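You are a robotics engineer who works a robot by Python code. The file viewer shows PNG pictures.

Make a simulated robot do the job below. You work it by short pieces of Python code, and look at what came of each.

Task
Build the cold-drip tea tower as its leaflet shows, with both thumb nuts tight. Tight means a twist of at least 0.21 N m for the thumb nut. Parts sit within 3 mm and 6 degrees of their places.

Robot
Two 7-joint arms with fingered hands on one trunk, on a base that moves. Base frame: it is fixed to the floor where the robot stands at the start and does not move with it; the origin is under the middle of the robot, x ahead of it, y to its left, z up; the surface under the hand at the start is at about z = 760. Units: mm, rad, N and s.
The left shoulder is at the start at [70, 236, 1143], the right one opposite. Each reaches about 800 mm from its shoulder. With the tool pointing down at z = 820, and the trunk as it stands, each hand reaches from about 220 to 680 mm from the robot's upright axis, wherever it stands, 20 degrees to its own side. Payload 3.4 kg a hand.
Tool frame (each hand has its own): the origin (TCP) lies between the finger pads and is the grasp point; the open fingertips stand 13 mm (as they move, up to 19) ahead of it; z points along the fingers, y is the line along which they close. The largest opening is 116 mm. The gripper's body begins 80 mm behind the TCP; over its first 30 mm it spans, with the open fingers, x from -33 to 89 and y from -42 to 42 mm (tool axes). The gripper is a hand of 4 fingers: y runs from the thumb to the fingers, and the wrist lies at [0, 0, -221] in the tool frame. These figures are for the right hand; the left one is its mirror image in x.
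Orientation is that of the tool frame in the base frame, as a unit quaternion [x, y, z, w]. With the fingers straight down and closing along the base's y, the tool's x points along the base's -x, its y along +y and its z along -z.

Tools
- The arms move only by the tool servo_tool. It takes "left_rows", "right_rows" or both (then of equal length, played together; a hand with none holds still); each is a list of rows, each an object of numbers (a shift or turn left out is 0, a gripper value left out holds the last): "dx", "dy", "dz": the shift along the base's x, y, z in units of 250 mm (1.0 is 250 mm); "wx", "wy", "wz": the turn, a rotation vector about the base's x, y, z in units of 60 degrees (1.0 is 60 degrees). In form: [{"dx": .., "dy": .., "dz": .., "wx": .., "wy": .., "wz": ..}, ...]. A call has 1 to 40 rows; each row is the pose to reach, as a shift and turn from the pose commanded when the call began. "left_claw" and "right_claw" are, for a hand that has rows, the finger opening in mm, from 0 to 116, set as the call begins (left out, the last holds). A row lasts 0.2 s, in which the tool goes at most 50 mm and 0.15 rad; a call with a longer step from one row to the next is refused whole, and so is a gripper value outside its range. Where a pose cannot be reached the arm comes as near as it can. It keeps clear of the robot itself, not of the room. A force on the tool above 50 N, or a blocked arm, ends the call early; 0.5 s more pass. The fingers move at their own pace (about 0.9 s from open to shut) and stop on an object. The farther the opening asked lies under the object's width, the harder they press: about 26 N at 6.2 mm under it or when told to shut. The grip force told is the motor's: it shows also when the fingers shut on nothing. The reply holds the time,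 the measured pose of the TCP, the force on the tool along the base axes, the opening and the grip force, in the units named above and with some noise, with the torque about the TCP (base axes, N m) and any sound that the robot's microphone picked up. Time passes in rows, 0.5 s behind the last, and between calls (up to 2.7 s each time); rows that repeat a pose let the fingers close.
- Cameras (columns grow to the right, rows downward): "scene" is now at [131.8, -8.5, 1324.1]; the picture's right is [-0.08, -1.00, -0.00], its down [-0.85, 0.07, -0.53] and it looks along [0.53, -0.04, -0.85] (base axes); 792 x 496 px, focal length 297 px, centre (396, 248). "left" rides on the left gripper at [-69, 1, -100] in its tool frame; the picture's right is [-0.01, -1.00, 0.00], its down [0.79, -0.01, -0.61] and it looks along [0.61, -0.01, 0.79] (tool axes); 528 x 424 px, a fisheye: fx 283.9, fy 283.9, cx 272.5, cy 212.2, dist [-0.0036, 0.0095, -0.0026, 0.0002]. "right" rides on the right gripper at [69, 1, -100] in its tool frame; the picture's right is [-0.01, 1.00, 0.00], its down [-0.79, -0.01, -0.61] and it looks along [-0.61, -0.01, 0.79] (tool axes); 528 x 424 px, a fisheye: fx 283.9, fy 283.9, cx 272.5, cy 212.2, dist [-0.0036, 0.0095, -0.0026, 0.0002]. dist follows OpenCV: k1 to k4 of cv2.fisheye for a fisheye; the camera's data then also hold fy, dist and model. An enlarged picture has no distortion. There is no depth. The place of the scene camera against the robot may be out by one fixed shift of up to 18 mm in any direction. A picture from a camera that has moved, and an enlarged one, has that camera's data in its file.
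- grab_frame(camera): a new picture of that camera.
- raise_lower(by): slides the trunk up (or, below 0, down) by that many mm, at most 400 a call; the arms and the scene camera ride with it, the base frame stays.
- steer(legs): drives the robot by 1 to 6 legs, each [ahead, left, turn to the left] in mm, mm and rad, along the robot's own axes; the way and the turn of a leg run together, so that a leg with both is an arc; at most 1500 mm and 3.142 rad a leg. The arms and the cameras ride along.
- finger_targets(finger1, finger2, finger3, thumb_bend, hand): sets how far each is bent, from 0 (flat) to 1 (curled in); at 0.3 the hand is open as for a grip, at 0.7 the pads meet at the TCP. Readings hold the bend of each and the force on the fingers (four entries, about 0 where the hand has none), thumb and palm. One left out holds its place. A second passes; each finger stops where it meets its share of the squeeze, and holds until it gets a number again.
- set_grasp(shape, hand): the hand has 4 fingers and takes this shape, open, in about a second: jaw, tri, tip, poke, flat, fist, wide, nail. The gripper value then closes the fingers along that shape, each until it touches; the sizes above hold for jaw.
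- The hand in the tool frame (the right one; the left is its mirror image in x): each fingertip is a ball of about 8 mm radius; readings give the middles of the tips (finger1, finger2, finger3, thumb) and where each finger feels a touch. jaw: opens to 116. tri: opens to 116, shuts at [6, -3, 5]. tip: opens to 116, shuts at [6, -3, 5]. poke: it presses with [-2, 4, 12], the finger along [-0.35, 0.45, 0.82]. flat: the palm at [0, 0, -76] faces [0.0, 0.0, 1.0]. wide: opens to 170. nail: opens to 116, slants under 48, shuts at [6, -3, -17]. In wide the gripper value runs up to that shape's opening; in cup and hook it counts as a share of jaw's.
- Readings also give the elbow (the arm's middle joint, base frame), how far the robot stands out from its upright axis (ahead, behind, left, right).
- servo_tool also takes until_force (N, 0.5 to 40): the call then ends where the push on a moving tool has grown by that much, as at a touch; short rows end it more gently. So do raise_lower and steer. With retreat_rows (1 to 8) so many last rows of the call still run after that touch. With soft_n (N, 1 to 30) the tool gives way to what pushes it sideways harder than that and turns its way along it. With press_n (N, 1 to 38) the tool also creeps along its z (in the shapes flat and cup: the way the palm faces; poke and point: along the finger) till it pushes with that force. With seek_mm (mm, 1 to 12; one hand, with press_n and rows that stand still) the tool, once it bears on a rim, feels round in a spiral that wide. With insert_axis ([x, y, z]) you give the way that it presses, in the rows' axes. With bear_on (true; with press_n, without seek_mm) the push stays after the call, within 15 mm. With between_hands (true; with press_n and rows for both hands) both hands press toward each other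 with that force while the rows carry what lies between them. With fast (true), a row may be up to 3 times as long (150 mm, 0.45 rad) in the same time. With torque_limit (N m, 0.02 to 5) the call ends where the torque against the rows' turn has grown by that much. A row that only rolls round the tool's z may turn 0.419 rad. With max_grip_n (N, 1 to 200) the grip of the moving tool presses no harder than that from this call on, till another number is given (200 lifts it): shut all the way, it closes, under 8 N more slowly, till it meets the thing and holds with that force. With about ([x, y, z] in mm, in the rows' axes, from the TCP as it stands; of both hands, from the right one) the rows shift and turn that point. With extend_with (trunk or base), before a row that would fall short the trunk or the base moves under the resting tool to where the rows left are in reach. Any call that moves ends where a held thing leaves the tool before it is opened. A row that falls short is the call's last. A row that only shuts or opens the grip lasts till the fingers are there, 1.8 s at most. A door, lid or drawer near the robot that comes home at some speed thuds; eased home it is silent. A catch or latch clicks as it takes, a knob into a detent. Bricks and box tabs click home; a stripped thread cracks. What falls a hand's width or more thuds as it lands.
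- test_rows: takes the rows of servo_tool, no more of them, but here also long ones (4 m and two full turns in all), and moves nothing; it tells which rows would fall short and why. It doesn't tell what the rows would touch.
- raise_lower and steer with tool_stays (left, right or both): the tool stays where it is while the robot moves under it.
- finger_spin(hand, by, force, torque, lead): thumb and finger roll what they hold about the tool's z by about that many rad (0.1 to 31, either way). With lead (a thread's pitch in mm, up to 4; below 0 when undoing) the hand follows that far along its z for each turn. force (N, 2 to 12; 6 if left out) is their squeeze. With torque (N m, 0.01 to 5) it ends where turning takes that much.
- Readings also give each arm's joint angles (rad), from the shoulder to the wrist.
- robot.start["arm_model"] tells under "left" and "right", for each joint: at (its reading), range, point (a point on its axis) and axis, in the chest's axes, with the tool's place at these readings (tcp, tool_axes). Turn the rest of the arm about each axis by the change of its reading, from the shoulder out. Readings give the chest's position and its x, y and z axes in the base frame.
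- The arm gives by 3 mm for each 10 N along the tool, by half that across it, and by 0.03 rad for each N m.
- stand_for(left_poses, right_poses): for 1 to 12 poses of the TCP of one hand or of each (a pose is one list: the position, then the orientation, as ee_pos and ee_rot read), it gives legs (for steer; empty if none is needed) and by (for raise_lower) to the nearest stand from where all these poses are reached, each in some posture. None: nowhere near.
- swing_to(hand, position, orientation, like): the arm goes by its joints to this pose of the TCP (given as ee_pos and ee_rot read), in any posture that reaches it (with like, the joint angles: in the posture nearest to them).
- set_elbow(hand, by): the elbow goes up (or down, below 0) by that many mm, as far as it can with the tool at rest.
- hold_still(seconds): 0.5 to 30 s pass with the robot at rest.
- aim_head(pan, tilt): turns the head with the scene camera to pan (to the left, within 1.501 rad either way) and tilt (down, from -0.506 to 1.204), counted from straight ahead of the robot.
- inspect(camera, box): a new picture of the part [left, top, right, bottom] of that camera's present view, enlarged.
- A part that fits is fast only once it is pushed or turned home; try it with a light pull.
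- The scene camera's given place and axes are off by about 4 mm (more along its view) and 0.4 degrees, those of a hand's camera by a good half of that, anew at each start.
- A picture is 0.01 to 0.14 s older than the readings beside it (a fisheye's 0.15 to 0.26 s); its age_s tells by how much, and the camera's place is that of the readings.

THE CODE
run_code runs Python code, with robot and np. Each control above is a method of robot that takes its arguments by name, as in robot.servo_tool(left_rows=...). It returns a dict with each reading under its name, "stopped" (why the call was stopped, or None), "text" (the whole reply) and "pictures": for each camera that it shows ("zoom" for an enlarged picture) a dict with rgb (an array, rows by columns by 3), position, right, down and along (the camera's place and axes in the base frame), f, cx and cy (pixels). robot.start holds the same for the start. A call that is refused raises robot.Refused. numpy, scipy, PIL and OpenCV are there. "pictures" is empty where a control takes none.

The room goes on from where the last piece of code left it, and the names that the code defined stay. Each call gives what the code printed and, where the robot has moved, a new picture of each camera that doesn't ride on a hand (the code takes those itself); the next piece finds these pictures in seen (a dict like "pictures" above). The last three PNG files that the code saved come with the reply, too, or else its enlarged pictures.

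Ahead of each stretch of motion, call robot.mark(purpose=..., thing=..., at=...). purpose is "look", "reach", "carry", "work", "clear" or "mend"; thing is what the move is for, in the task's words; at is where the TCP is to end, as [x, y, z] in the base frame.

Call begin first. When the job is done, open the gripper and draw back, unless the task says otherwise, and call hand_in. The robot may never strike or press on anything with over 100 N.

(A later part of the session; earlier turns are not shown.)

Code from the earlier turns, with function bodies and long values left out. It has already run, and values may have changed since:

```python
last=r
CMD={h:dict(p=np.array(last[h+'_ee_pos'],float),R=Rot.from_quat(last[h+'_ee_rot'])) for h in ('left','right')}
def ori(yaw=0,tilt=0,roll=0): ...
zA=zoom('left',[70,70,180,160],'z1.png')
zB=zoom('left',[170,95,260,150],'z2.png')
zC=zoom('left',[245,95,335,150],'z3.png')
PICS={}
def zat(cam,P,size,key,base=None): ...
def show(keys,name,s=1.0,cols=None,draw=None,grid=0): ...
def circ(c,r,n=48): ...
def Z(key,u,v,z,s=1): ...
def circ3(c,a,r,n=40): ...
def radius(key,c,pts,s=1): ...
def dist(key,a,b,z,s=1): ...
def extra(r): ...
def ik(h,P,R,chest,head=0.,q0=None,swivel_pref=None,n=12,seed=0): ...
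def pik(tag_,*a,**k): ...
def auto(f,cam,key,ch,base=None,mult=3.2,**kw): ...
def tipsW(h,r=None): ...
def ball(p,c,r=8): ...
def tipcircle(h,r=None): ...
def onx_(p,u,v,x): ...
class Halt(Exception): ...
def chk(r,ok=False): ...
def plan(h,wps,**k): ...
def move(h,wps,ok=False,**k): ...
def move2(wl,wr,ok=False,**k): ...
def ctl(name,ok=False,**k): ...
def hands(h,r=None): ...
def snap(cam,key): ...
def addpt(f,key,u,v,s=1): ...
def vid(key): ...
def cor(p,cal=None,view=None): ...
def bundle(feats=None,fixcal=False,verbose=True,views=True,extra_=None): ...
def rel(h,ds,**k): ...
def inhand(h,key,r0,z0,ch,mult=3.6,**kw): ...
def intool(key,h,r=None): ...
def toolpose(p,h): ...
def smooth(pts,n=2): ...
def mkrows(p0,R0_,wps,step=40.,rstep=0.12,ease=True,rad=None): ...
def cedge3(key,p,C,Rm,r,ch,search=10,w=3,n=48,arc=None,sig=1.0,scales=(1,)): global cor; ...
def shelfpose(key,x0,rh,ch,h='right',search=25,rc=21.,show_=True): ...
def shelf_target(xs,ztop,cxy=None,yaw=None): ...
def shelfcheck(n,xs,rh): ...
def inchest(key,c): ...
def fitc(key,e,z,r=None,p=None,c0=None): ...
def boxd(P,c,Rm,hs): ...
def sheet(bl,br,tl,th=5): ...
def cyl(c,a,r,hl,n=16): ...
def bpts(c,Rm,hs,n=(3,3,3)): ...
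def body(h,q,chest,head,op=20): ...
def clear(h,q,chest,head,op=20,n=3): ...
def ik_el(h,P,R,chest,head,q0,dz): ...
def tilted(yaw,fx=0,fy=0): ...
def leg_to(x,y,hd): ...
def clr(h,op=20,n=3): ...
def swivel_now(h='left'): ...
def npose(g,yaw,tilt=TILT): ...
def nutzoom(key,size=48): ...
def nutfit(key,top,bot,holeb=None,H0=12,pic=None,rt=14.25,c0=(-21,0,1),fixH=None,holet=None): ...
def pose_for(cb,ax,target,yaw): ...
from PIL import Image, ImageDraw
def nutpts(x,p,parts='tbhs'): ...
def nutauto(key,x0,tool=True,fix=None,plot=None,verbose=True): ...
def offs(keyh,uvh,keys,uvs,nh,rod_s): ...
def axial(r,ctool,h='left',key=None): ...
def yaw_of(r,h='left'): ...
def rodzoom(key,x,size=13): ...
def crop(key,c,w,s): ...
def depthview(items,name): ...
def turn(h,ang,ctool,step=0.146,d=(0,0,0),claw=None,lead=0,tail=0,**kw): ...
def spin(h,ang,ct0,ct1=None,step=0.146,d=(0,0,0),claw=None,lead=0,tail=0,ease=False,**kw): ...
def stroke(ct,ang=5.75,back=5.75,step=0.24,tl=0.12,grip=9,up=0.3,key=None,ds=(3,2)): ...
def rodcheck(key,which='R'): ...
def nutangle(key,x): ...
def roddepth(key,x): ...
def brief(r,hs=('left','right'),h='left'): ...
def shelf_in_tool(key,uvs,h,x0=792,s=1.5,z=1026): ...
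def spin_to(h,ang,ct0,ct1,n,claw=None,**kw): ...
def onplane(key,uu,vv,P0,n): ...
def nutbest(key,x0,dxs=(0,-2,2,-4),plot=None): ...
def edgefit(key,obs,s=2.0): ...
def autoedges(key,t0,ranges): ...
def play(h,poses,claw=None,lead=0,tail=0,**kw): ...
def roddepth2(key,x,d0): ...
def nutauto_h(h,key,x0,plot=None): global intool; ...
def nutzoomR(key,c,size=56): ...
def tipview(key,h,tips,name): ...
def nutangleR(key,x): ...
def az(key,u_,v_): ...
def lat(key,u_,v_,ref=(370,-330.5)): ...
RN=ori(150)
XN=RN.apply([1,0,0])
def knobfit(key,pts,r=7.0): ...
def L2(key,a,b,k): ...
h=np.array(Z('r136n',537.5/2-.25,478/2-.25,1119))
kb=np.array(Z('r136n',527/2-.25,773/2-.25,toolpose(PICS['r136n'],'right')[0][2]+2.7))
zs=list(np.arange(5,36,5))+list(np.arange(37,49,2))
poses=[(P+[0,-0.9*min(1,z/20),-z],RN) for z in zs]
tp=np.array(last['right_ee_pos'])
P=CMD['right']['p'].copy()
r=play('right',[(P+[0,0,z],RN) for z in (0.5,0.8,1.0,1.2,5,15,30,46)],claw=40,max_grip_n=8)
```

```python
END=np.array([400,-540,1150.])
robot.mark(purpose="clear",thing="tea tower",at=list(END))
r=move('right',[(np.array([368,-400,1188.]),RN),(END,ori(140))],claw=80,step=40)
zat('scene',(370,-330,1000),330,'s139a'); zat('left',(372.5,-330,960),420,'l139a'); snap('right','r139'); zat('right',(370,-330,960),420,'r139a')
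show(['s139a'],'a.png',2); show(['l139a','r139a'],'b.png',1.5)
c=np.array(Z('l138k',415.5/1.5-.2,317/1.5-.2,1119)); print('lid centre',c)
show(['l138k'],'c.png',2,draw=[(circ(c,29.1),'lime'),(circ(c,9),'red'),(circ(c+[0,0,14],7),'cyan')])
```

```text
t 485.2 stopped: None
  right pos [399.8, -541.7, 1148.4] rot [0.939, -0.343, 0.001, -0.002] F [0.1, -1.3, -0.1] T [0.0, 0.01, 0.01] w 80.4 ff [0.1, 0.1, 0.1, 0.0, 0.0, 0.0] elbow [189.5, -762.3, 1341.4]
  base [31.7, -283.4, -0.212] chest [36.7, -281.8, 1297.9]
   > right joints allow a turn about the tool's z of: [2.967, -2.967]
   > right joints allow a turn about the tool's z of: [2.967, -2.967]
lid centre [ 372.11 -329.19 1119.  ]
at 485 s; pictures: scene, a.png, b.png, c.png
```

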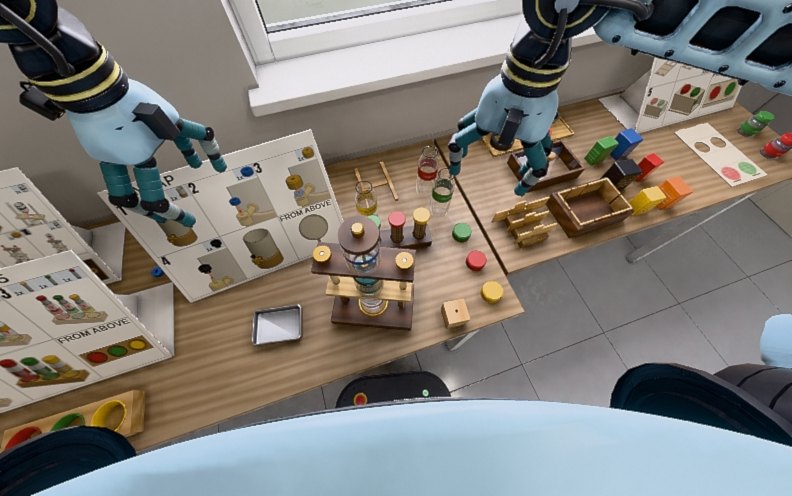

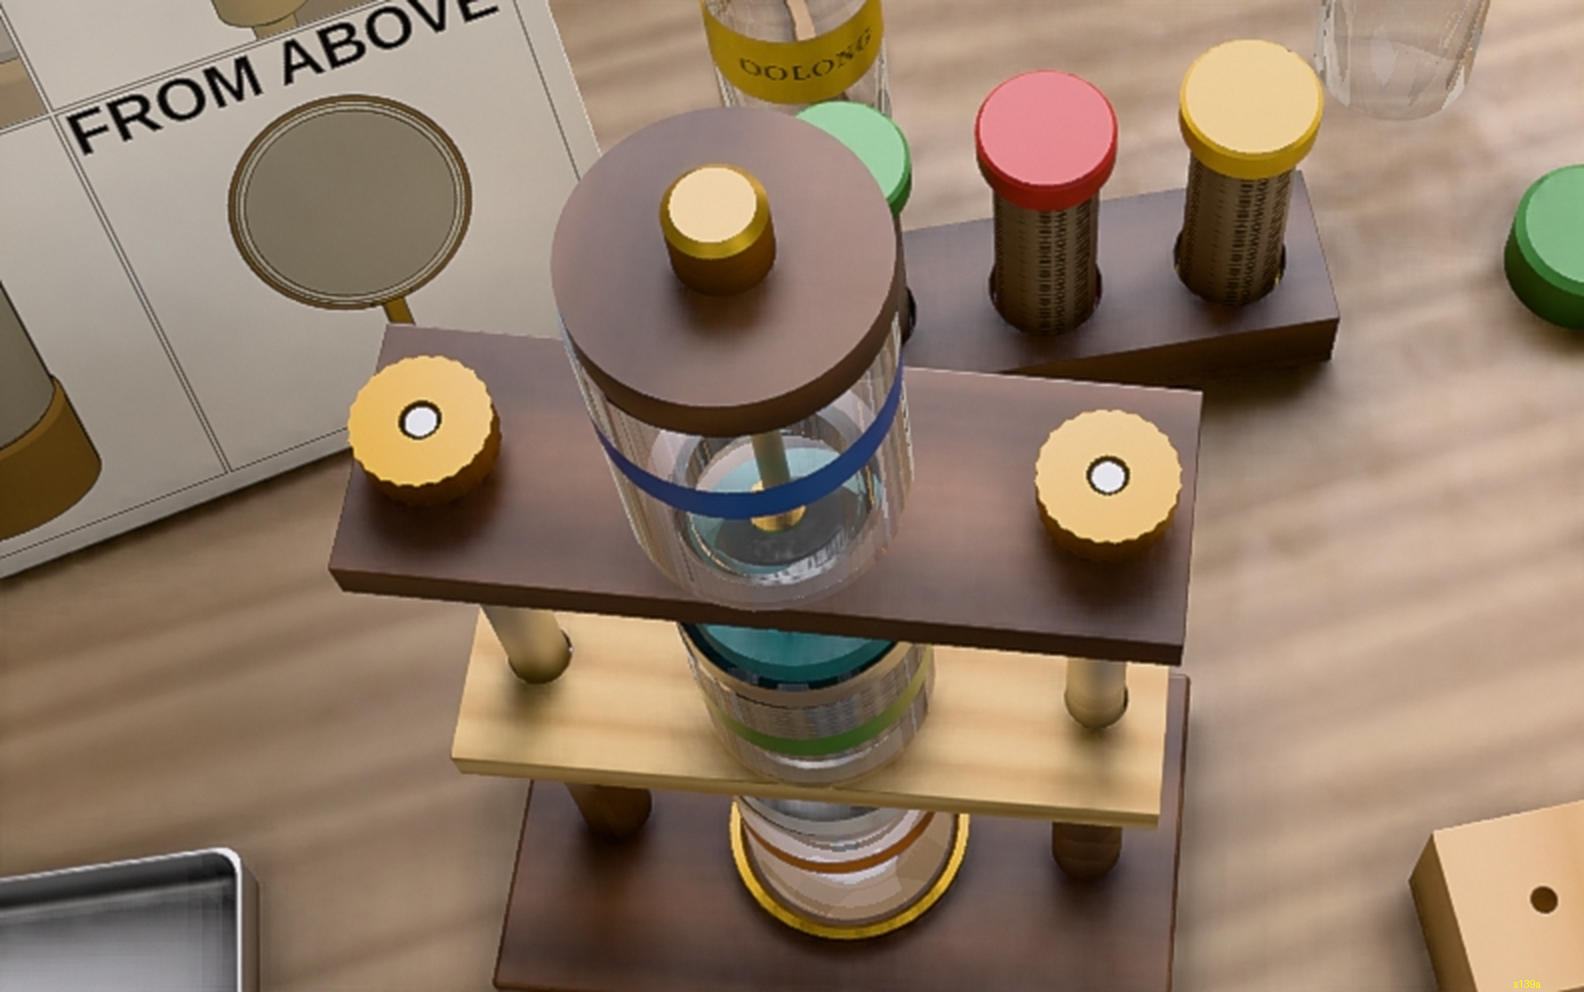

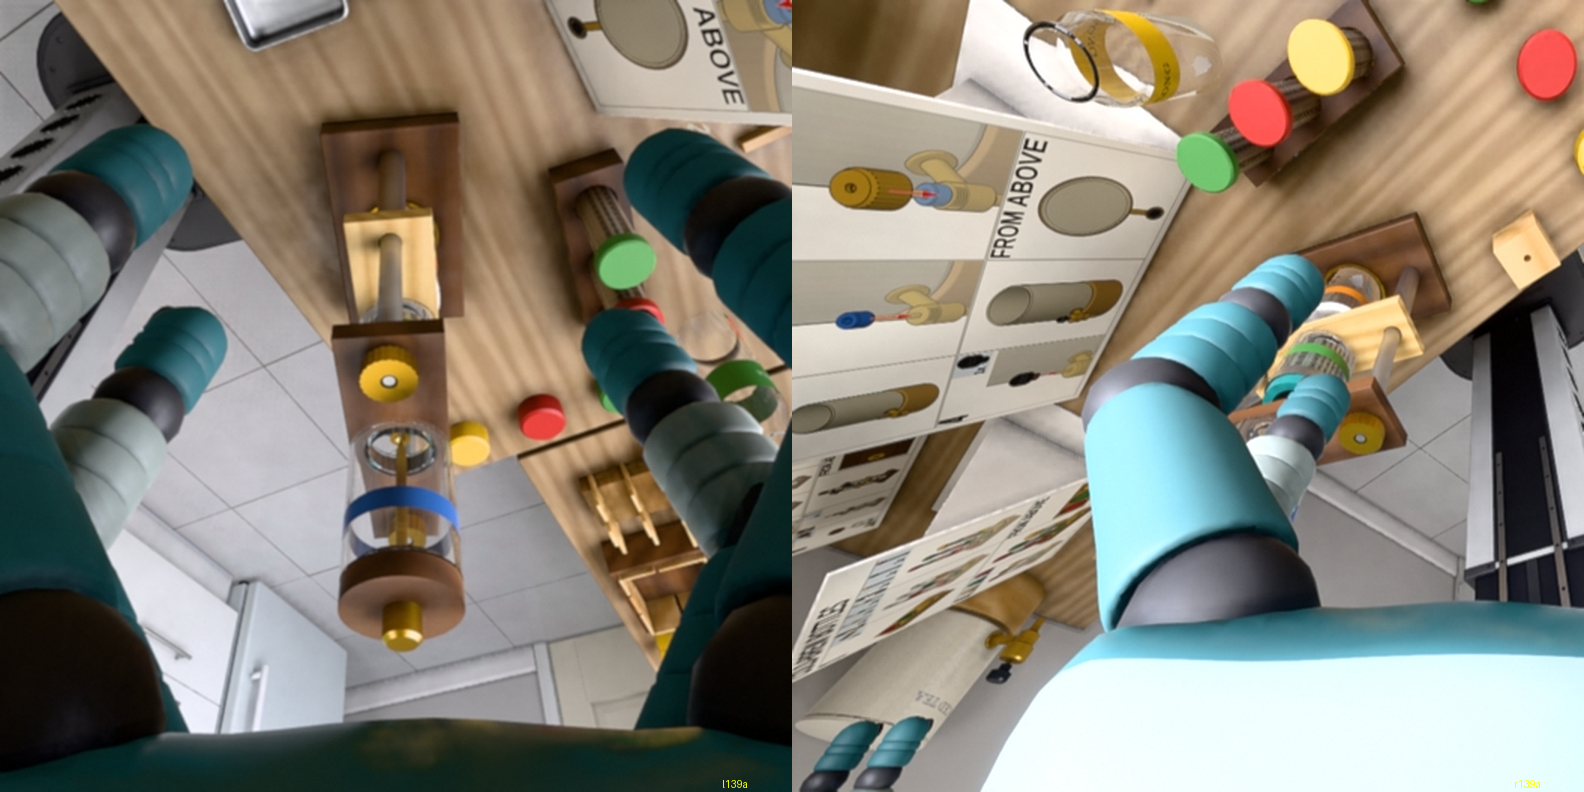

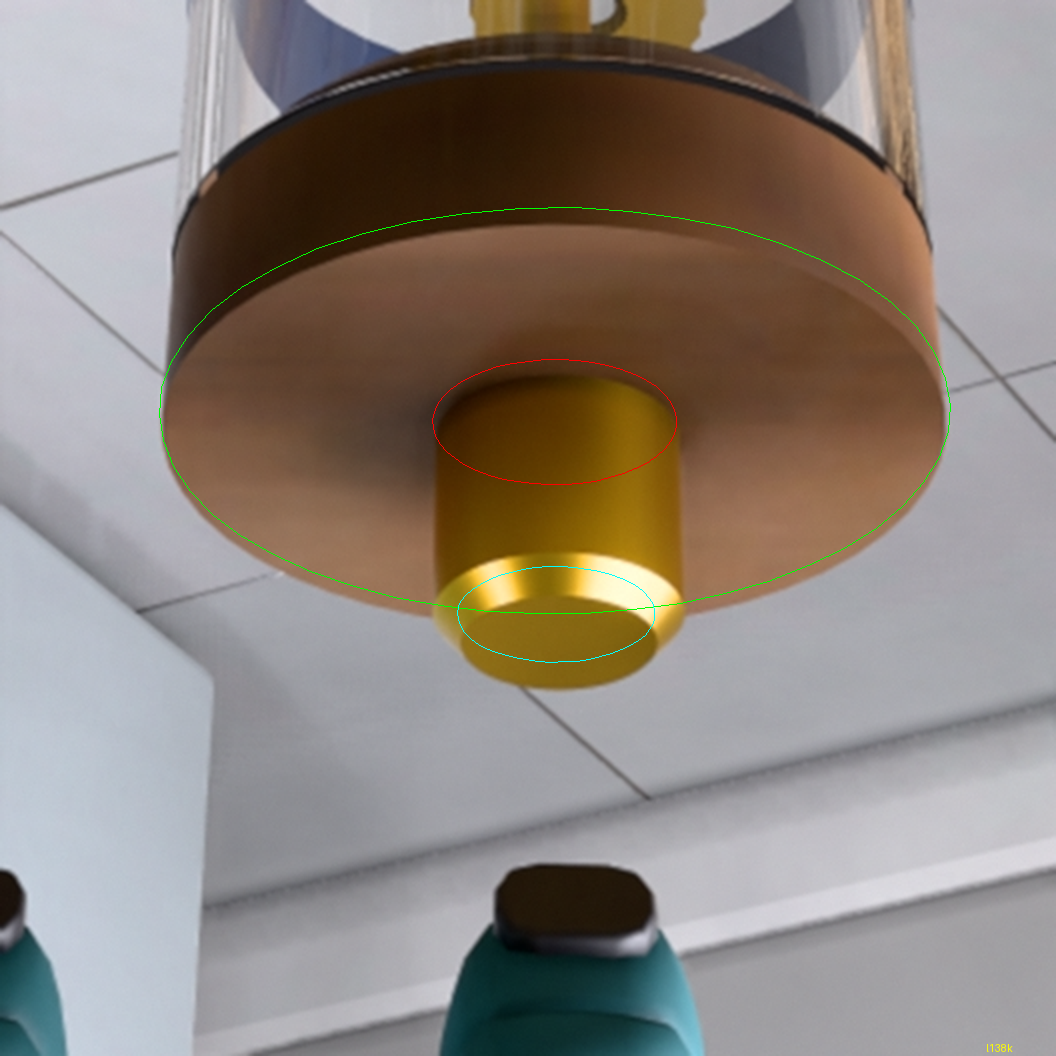

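```python
print(list(PICS.keys())[:70])
zat('scene',(370,-330,900),150,'s140a'); zat('right',(370,-330,870),170,'r140a'); zat('left',(372,-330,860),170,'l140a')
show(['s140a'],'a.png',2); show(['r140a','l140a'],'b.png',1.5)
import glob,os; print(sorted(glob.glob('*.png')))
```

```text
['S0', 'S1', 'S2', 'L0', 'L1', 'L2', 'R0', 'R1', 'S0a', 'S0b', 'S0c', 'L2parts', 'L2blue', 'L2white', 'L2above', 'S2tower', 'R1tower', 'S2orange', 'S2basket', 'S2teal', 'S2white', 'S2shelves', 'S2blue', 'S2tray', 'R1orange', 'R1basket', 'R1teal', 'R1shelves', 'R1lid', 'R1needle', 'R1bottles', 'R1tray', 'L2blueb', 'S2lhand', 'S2sill', 'R1sill', 'L2far', 'L2foot', 'S2larm', 'L3', 'R3', 'S3', 'L3white', 'R3orange', 'R3teal', 'R3basket', 'S3teal', 'S3basket', 'S3ring', 'L3tip0', 'L3tip1', 'L3tip2', 'L3tip3', 'R3tip0', 'R3tip1', 'R3tip2', 'R3tip3', 'L4', 'R4', 'L4white', 'R4orange', 'L5', 'R5', 'L6', 'R6', 'S6', 'L6white', 'S6white', 'L6white2', 'zD']
['a.png', 'b.png', 'c.png', 'l.png', 'r.png', 'z1.png', 'z2.png', 'z3.png']
at 485 s; pictures: a.png, b.png
```

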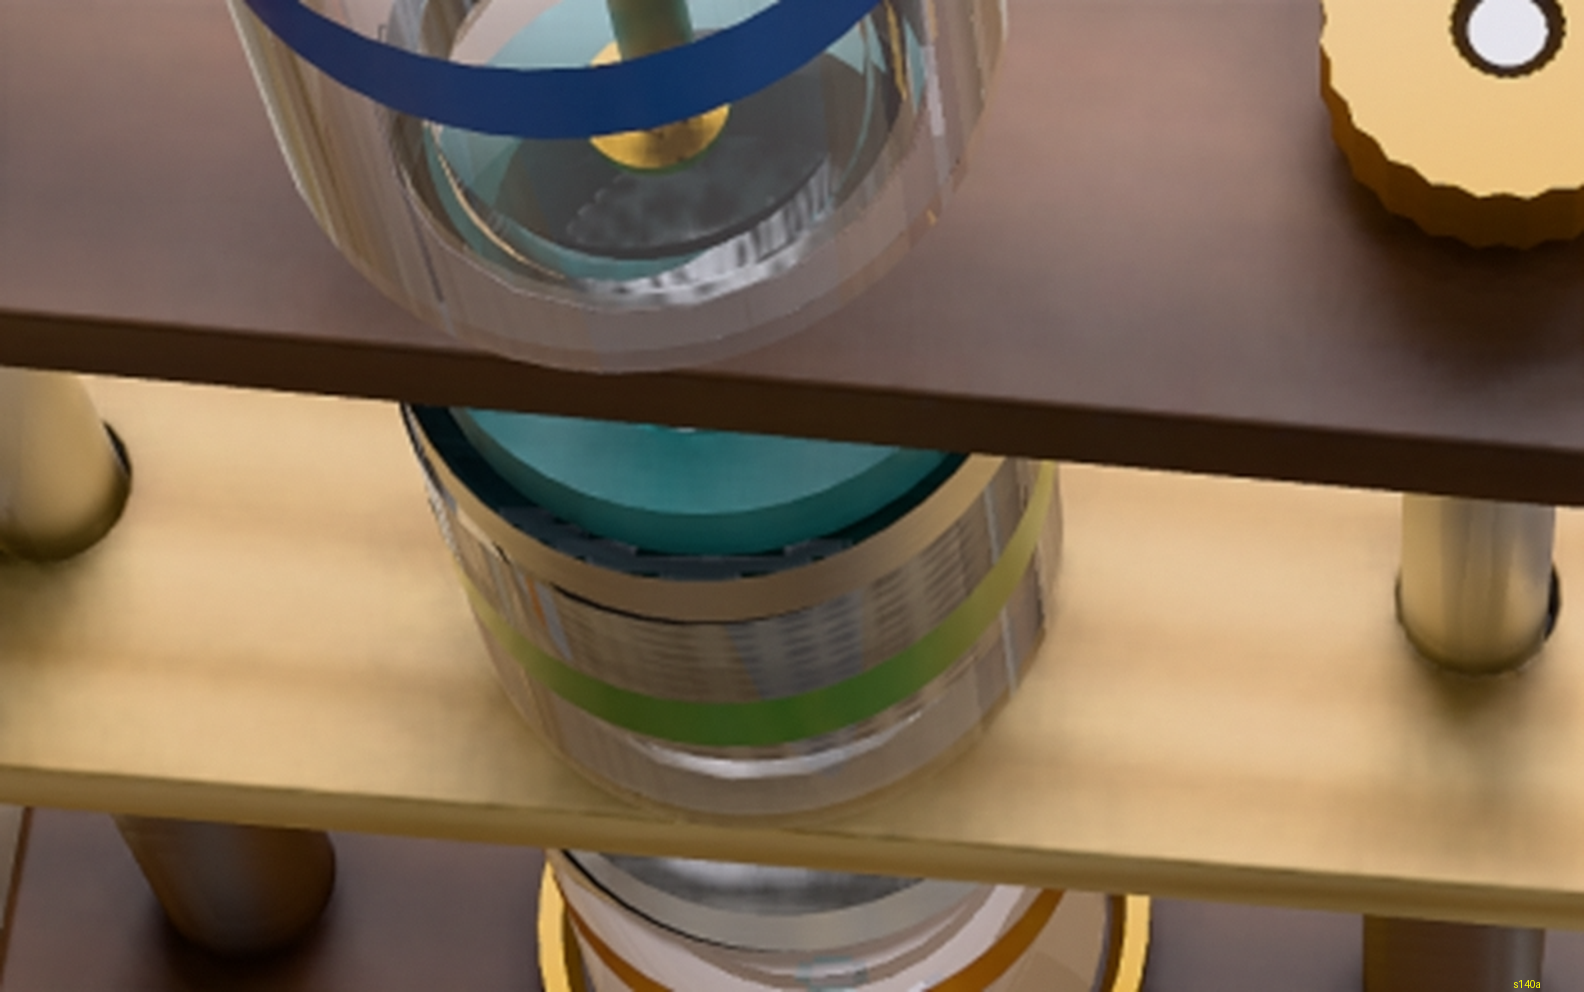

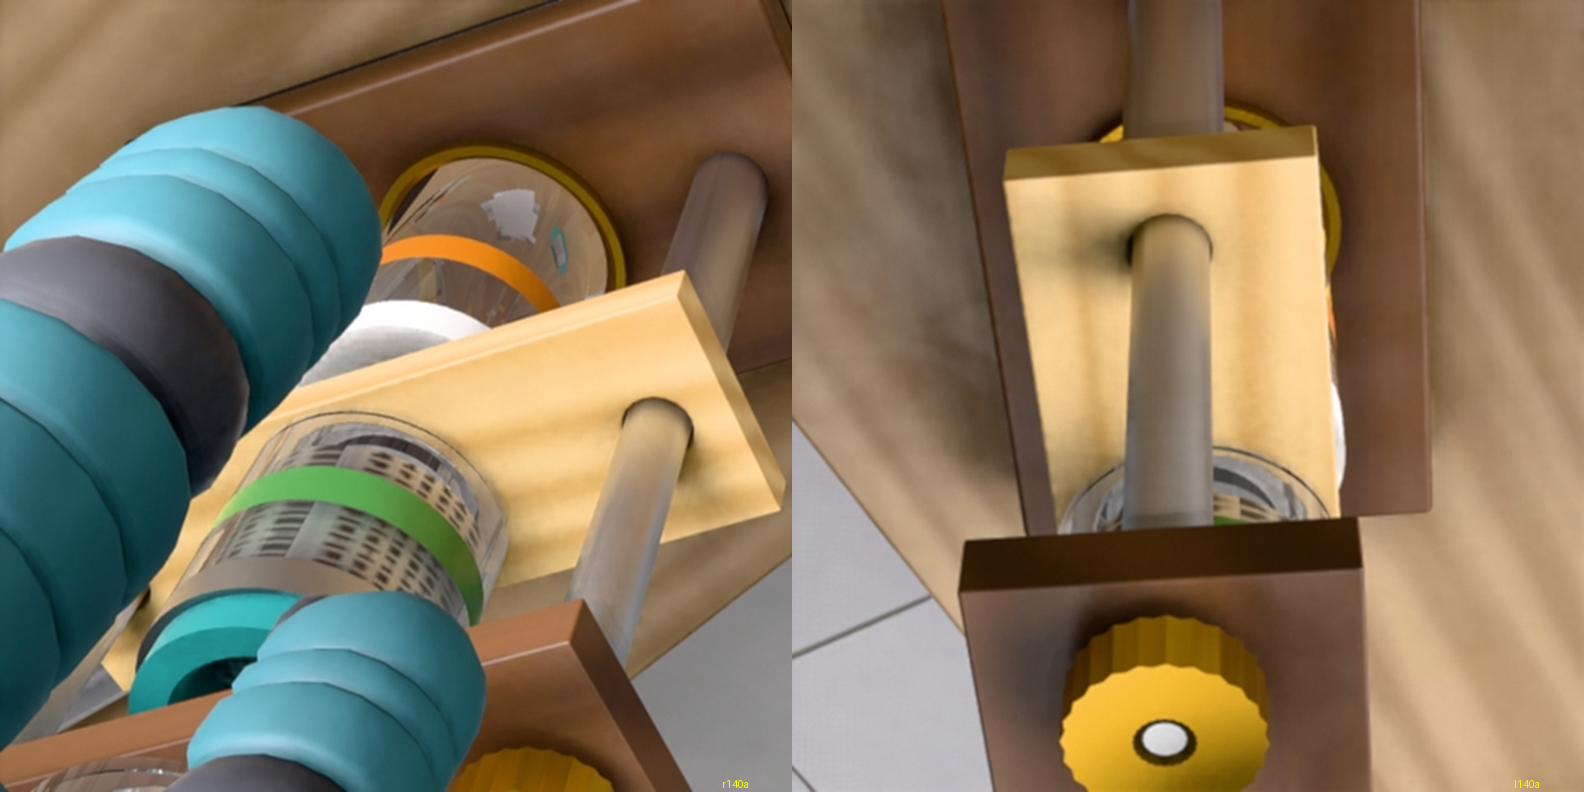

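```python
show(['S0a','S0b','S0c','S0'],'a.png',1,cols=2)
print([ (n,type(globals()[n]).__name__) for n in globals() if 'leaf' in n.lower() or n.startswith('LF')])
for f in ('z1.png','z2.png','z3.png'): print(f,Image.open(f).size)
rodcheck('s141r','R'); rodcheck('s141l','L')
```

```text
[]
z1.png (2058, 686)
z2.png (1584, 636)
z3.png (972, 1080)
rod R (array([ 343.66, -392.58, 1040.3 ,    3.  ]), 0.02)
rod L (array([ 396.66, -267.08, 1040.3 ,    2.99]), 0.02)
at 485 s; pictures: a.png
```

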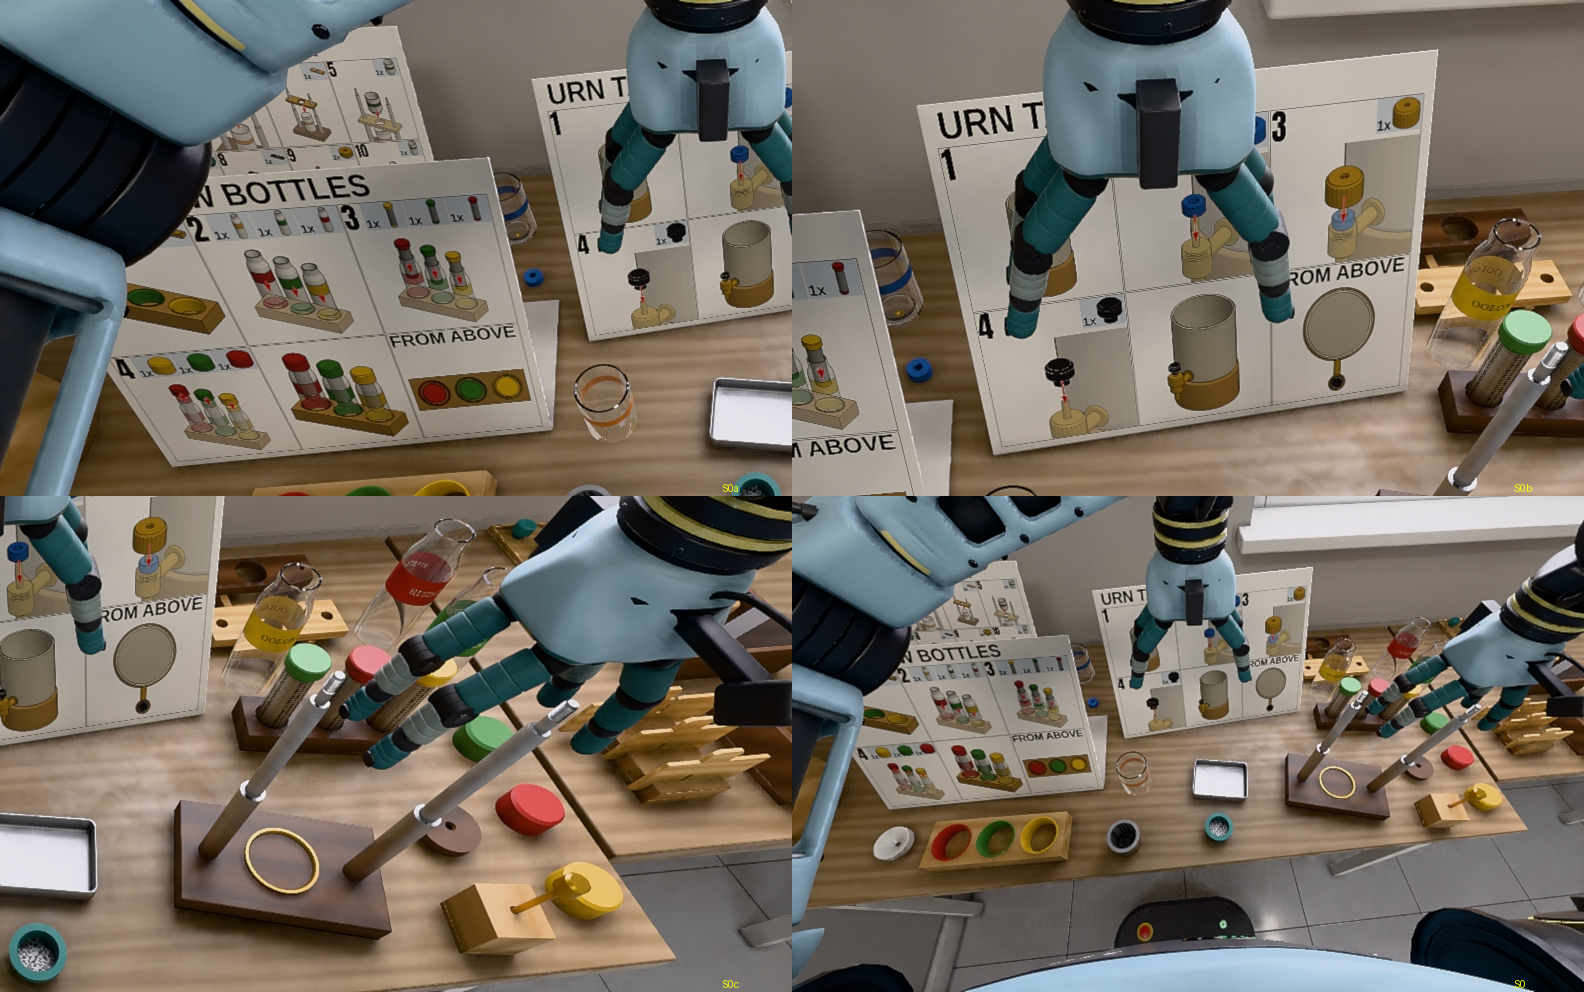

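```python
for f,o in (('z1.png','a.png'),('z2.png','b.png'),('z3.png','c.png')):
    im=Image.open(f).convert('RGB'); s=min(1,1580/im.width); im.resize((int(im.width*s),int(im.height*s)),Image.LANCZOS).save(o)
```

```text
at 485 s; pictures: a.png, b.png, c.png
```

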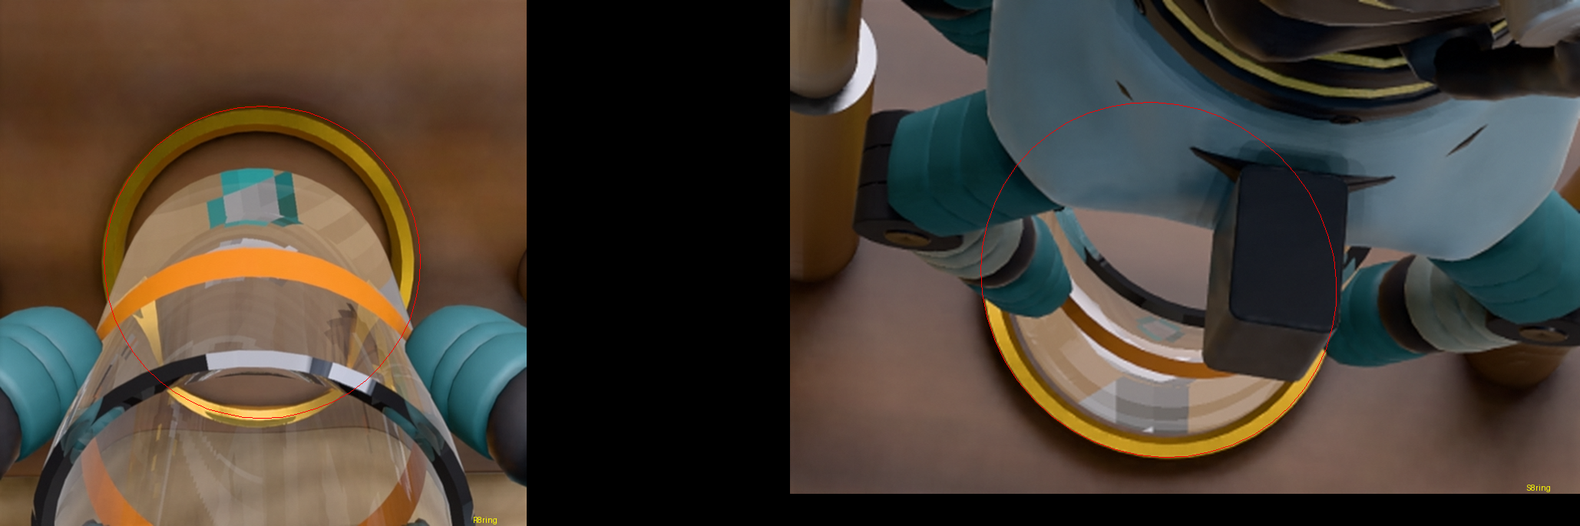

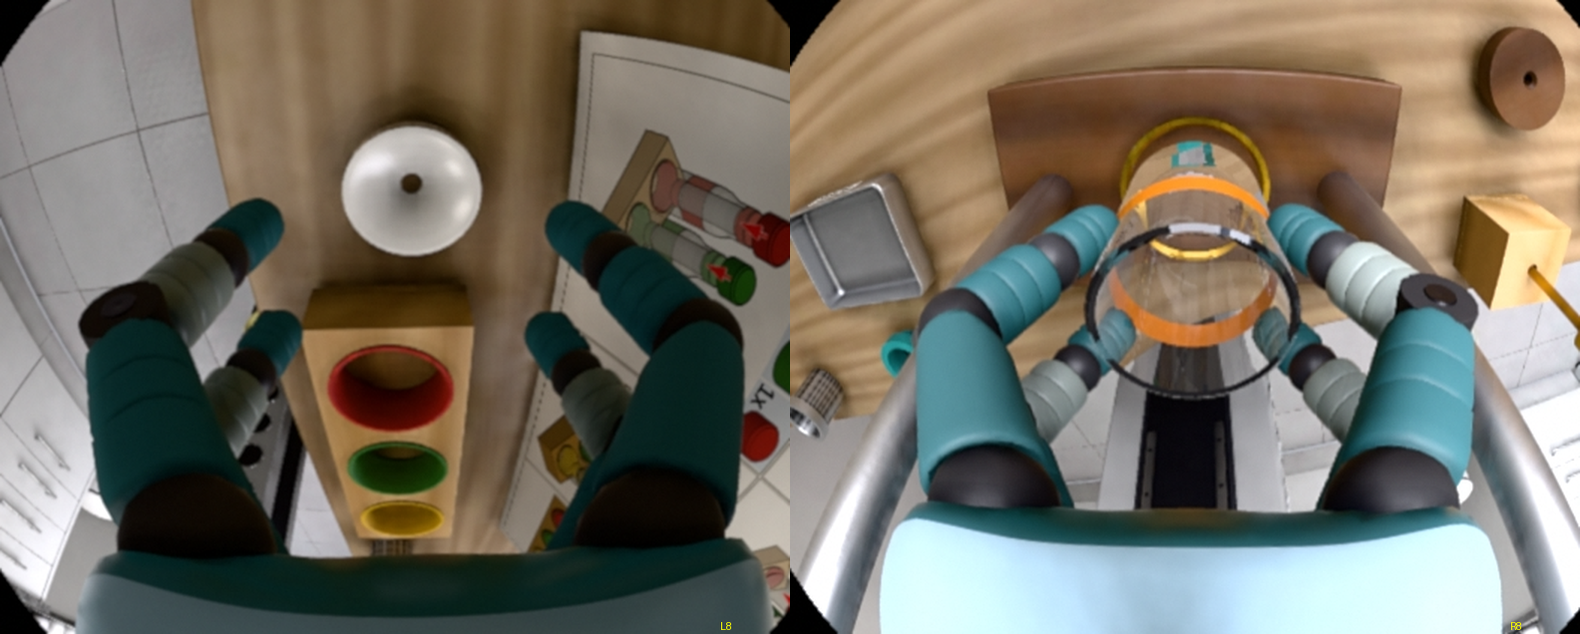

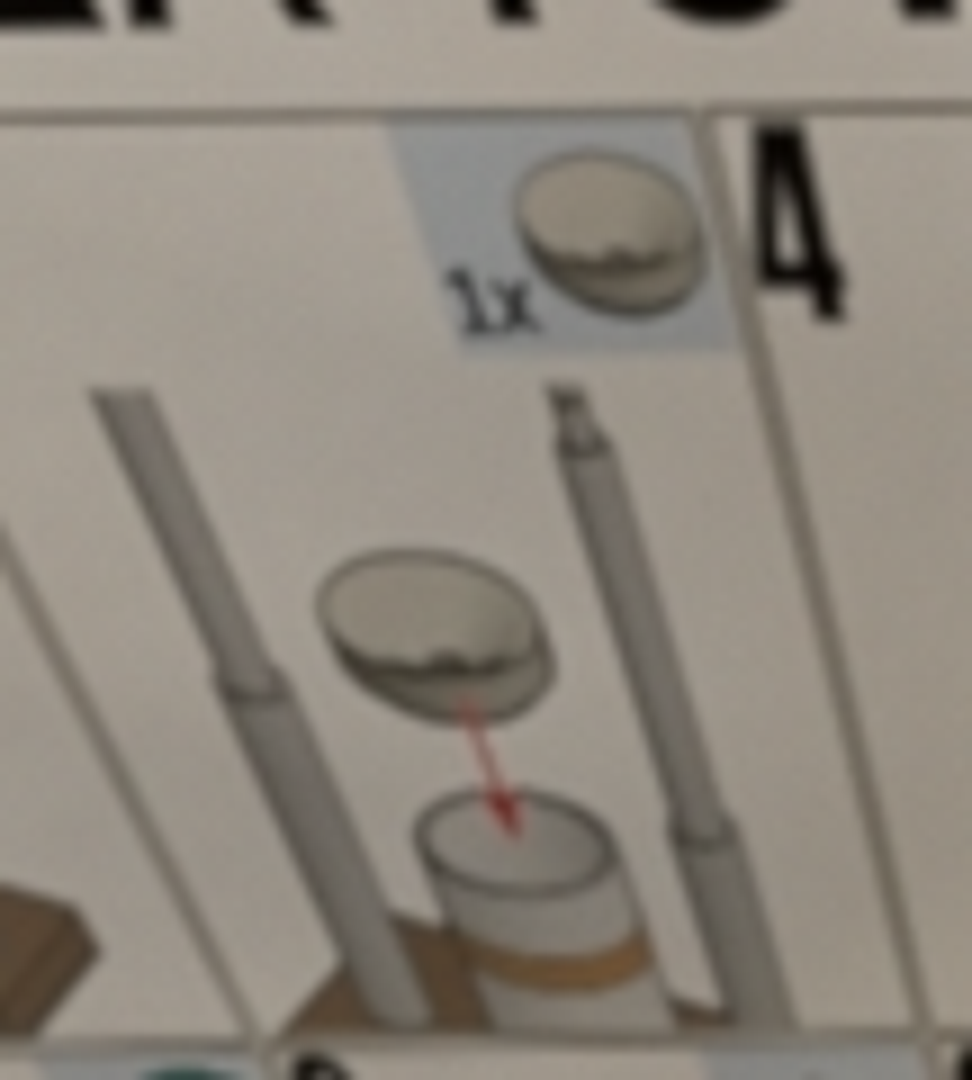

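```python
show(['S1','S2'],'a.png',1); show(['L1','L2','L2above'],'b.png',1)
c=[n for n,val in globals().items() if isinstance(val,dict) and 'rgb' in val]; print(c)
```

```text
['p', 'z1', 'z2', 'z3', 'l', 'S0', 'L0', 'S1', 'r_', 'L1', 'S2', 'zA', 'zB', 'zC', 'L2_parts', 'L2_blue', 'L2_white', 'zD', 'zE', 'zF', 'p_', 'A', 'Cc', 'Dd', 'L3', 'R3', 'S3', 'L4', 'R4', 'L5', 'R5', 'L6', 'R6', 'S6', 'R7', 'S7', 'R8', 'L8', 'S8', 'R9', 'S9', 'R10', 'L10', 'S10', 'L11', 'R12', 'L13', 'S13', 'L14', 'S14', 'R15', 'S15', 'R16', 'R17', 'R18', 'R19', 'R22', 'S22', 'R25', 'S25', 'L25', 'a_', 'd_', 'L26', 'R26', 'L27', 'R27', 'S27', 'L28', 'S28', 'L29', 'S29', 'L30', 'S30', 'L31', 'S31', 'L34', 'S34', 'L35', 'S35', 'L36', 'S36', 'L39', 'S39', 'L40', 'S40', 'S41', 'L41', 'L43', 'L45', 'S45', 'L46']
at 485 s; pictures: a.png, b.png
```

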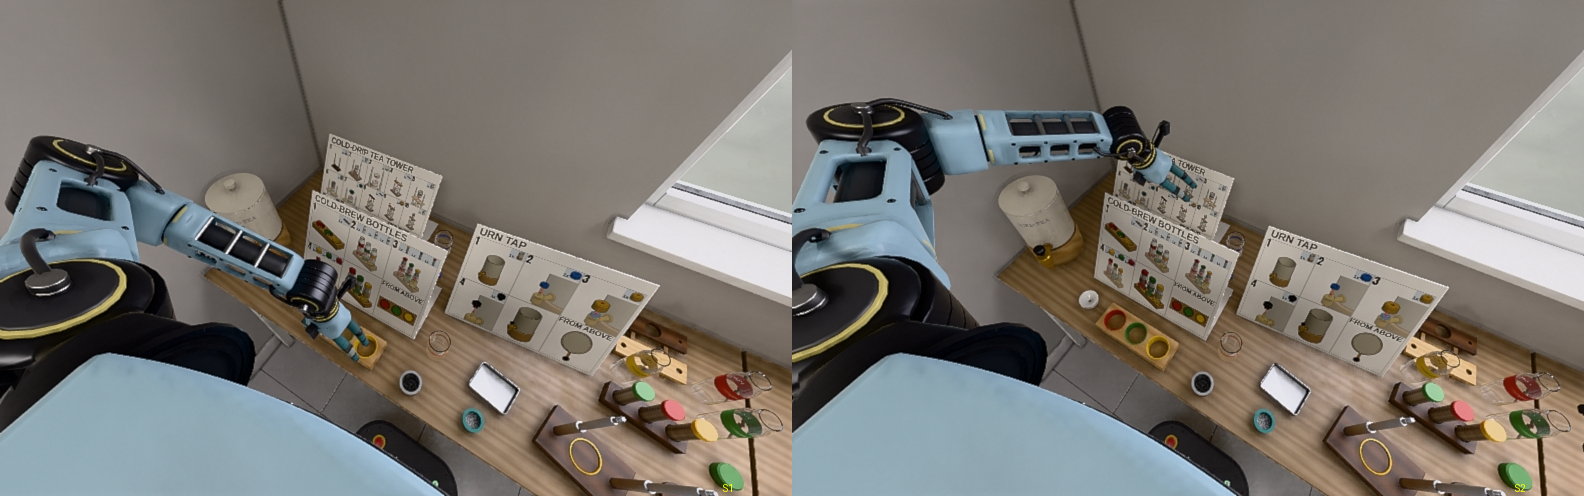

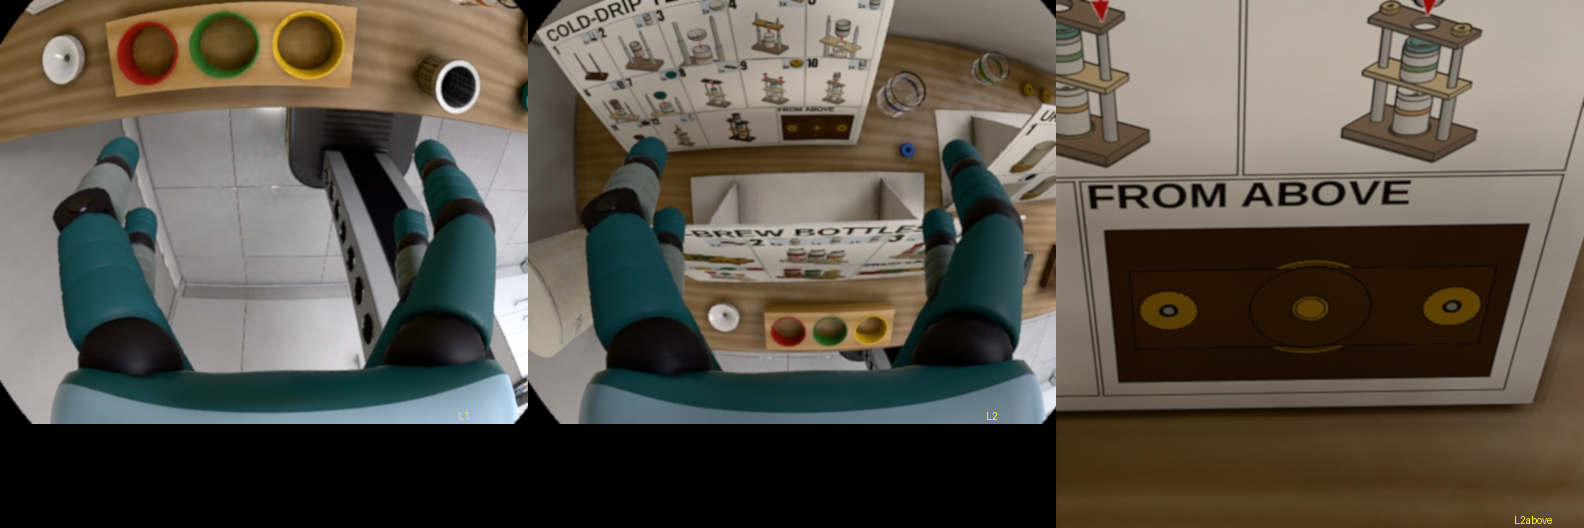

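```python
ims=[Image.fromarray(np.asarray(x['rgb']).astype(np.uint8)) for x in (zA,zB,zC)]
print([i.size for i in ims])
M=Image.new('RGB',(sum(i.width for i in ims),max(i.height for i in ims))); x=0
for i in ims: M.paste(i,(x,0)); x+=i.width
s=min(1,1590/M.width); M.resize((int(M.width*s),int(M.height*s)),Image.LANCZOS).save('a.png')
```

```text
[(528, 528), (528, 528), (528, 528)]
at 485 s; pictures: a.png
```

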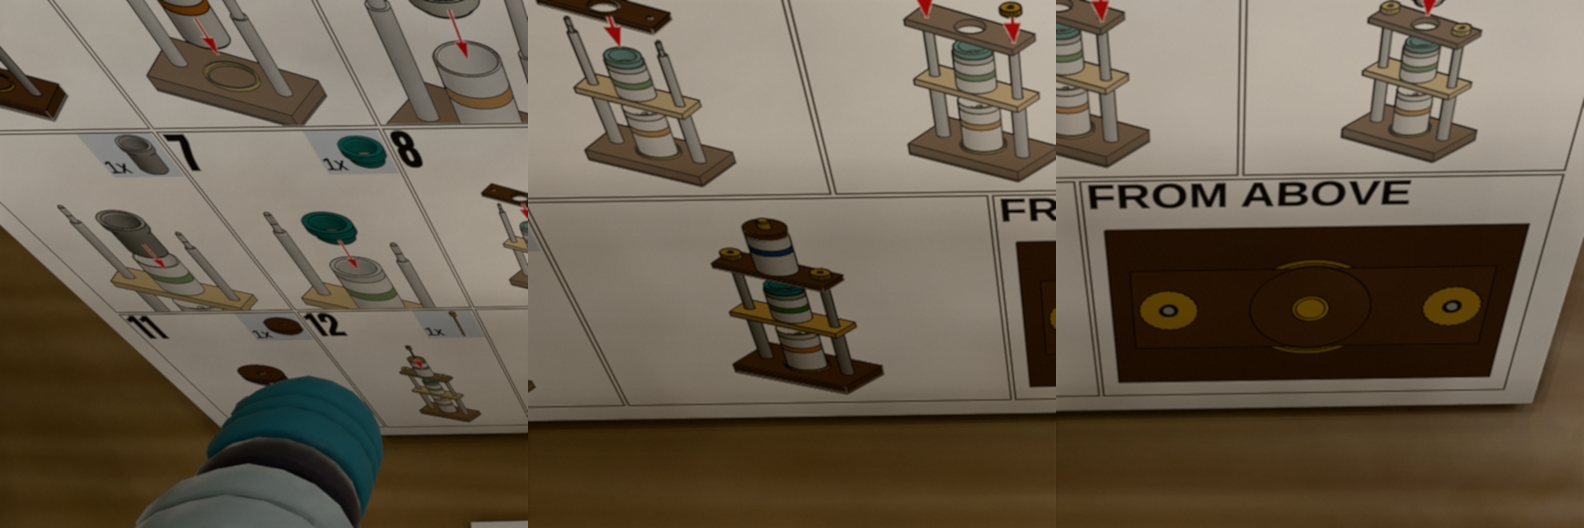

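Request:
hand_in()

```text
Handed in.
```

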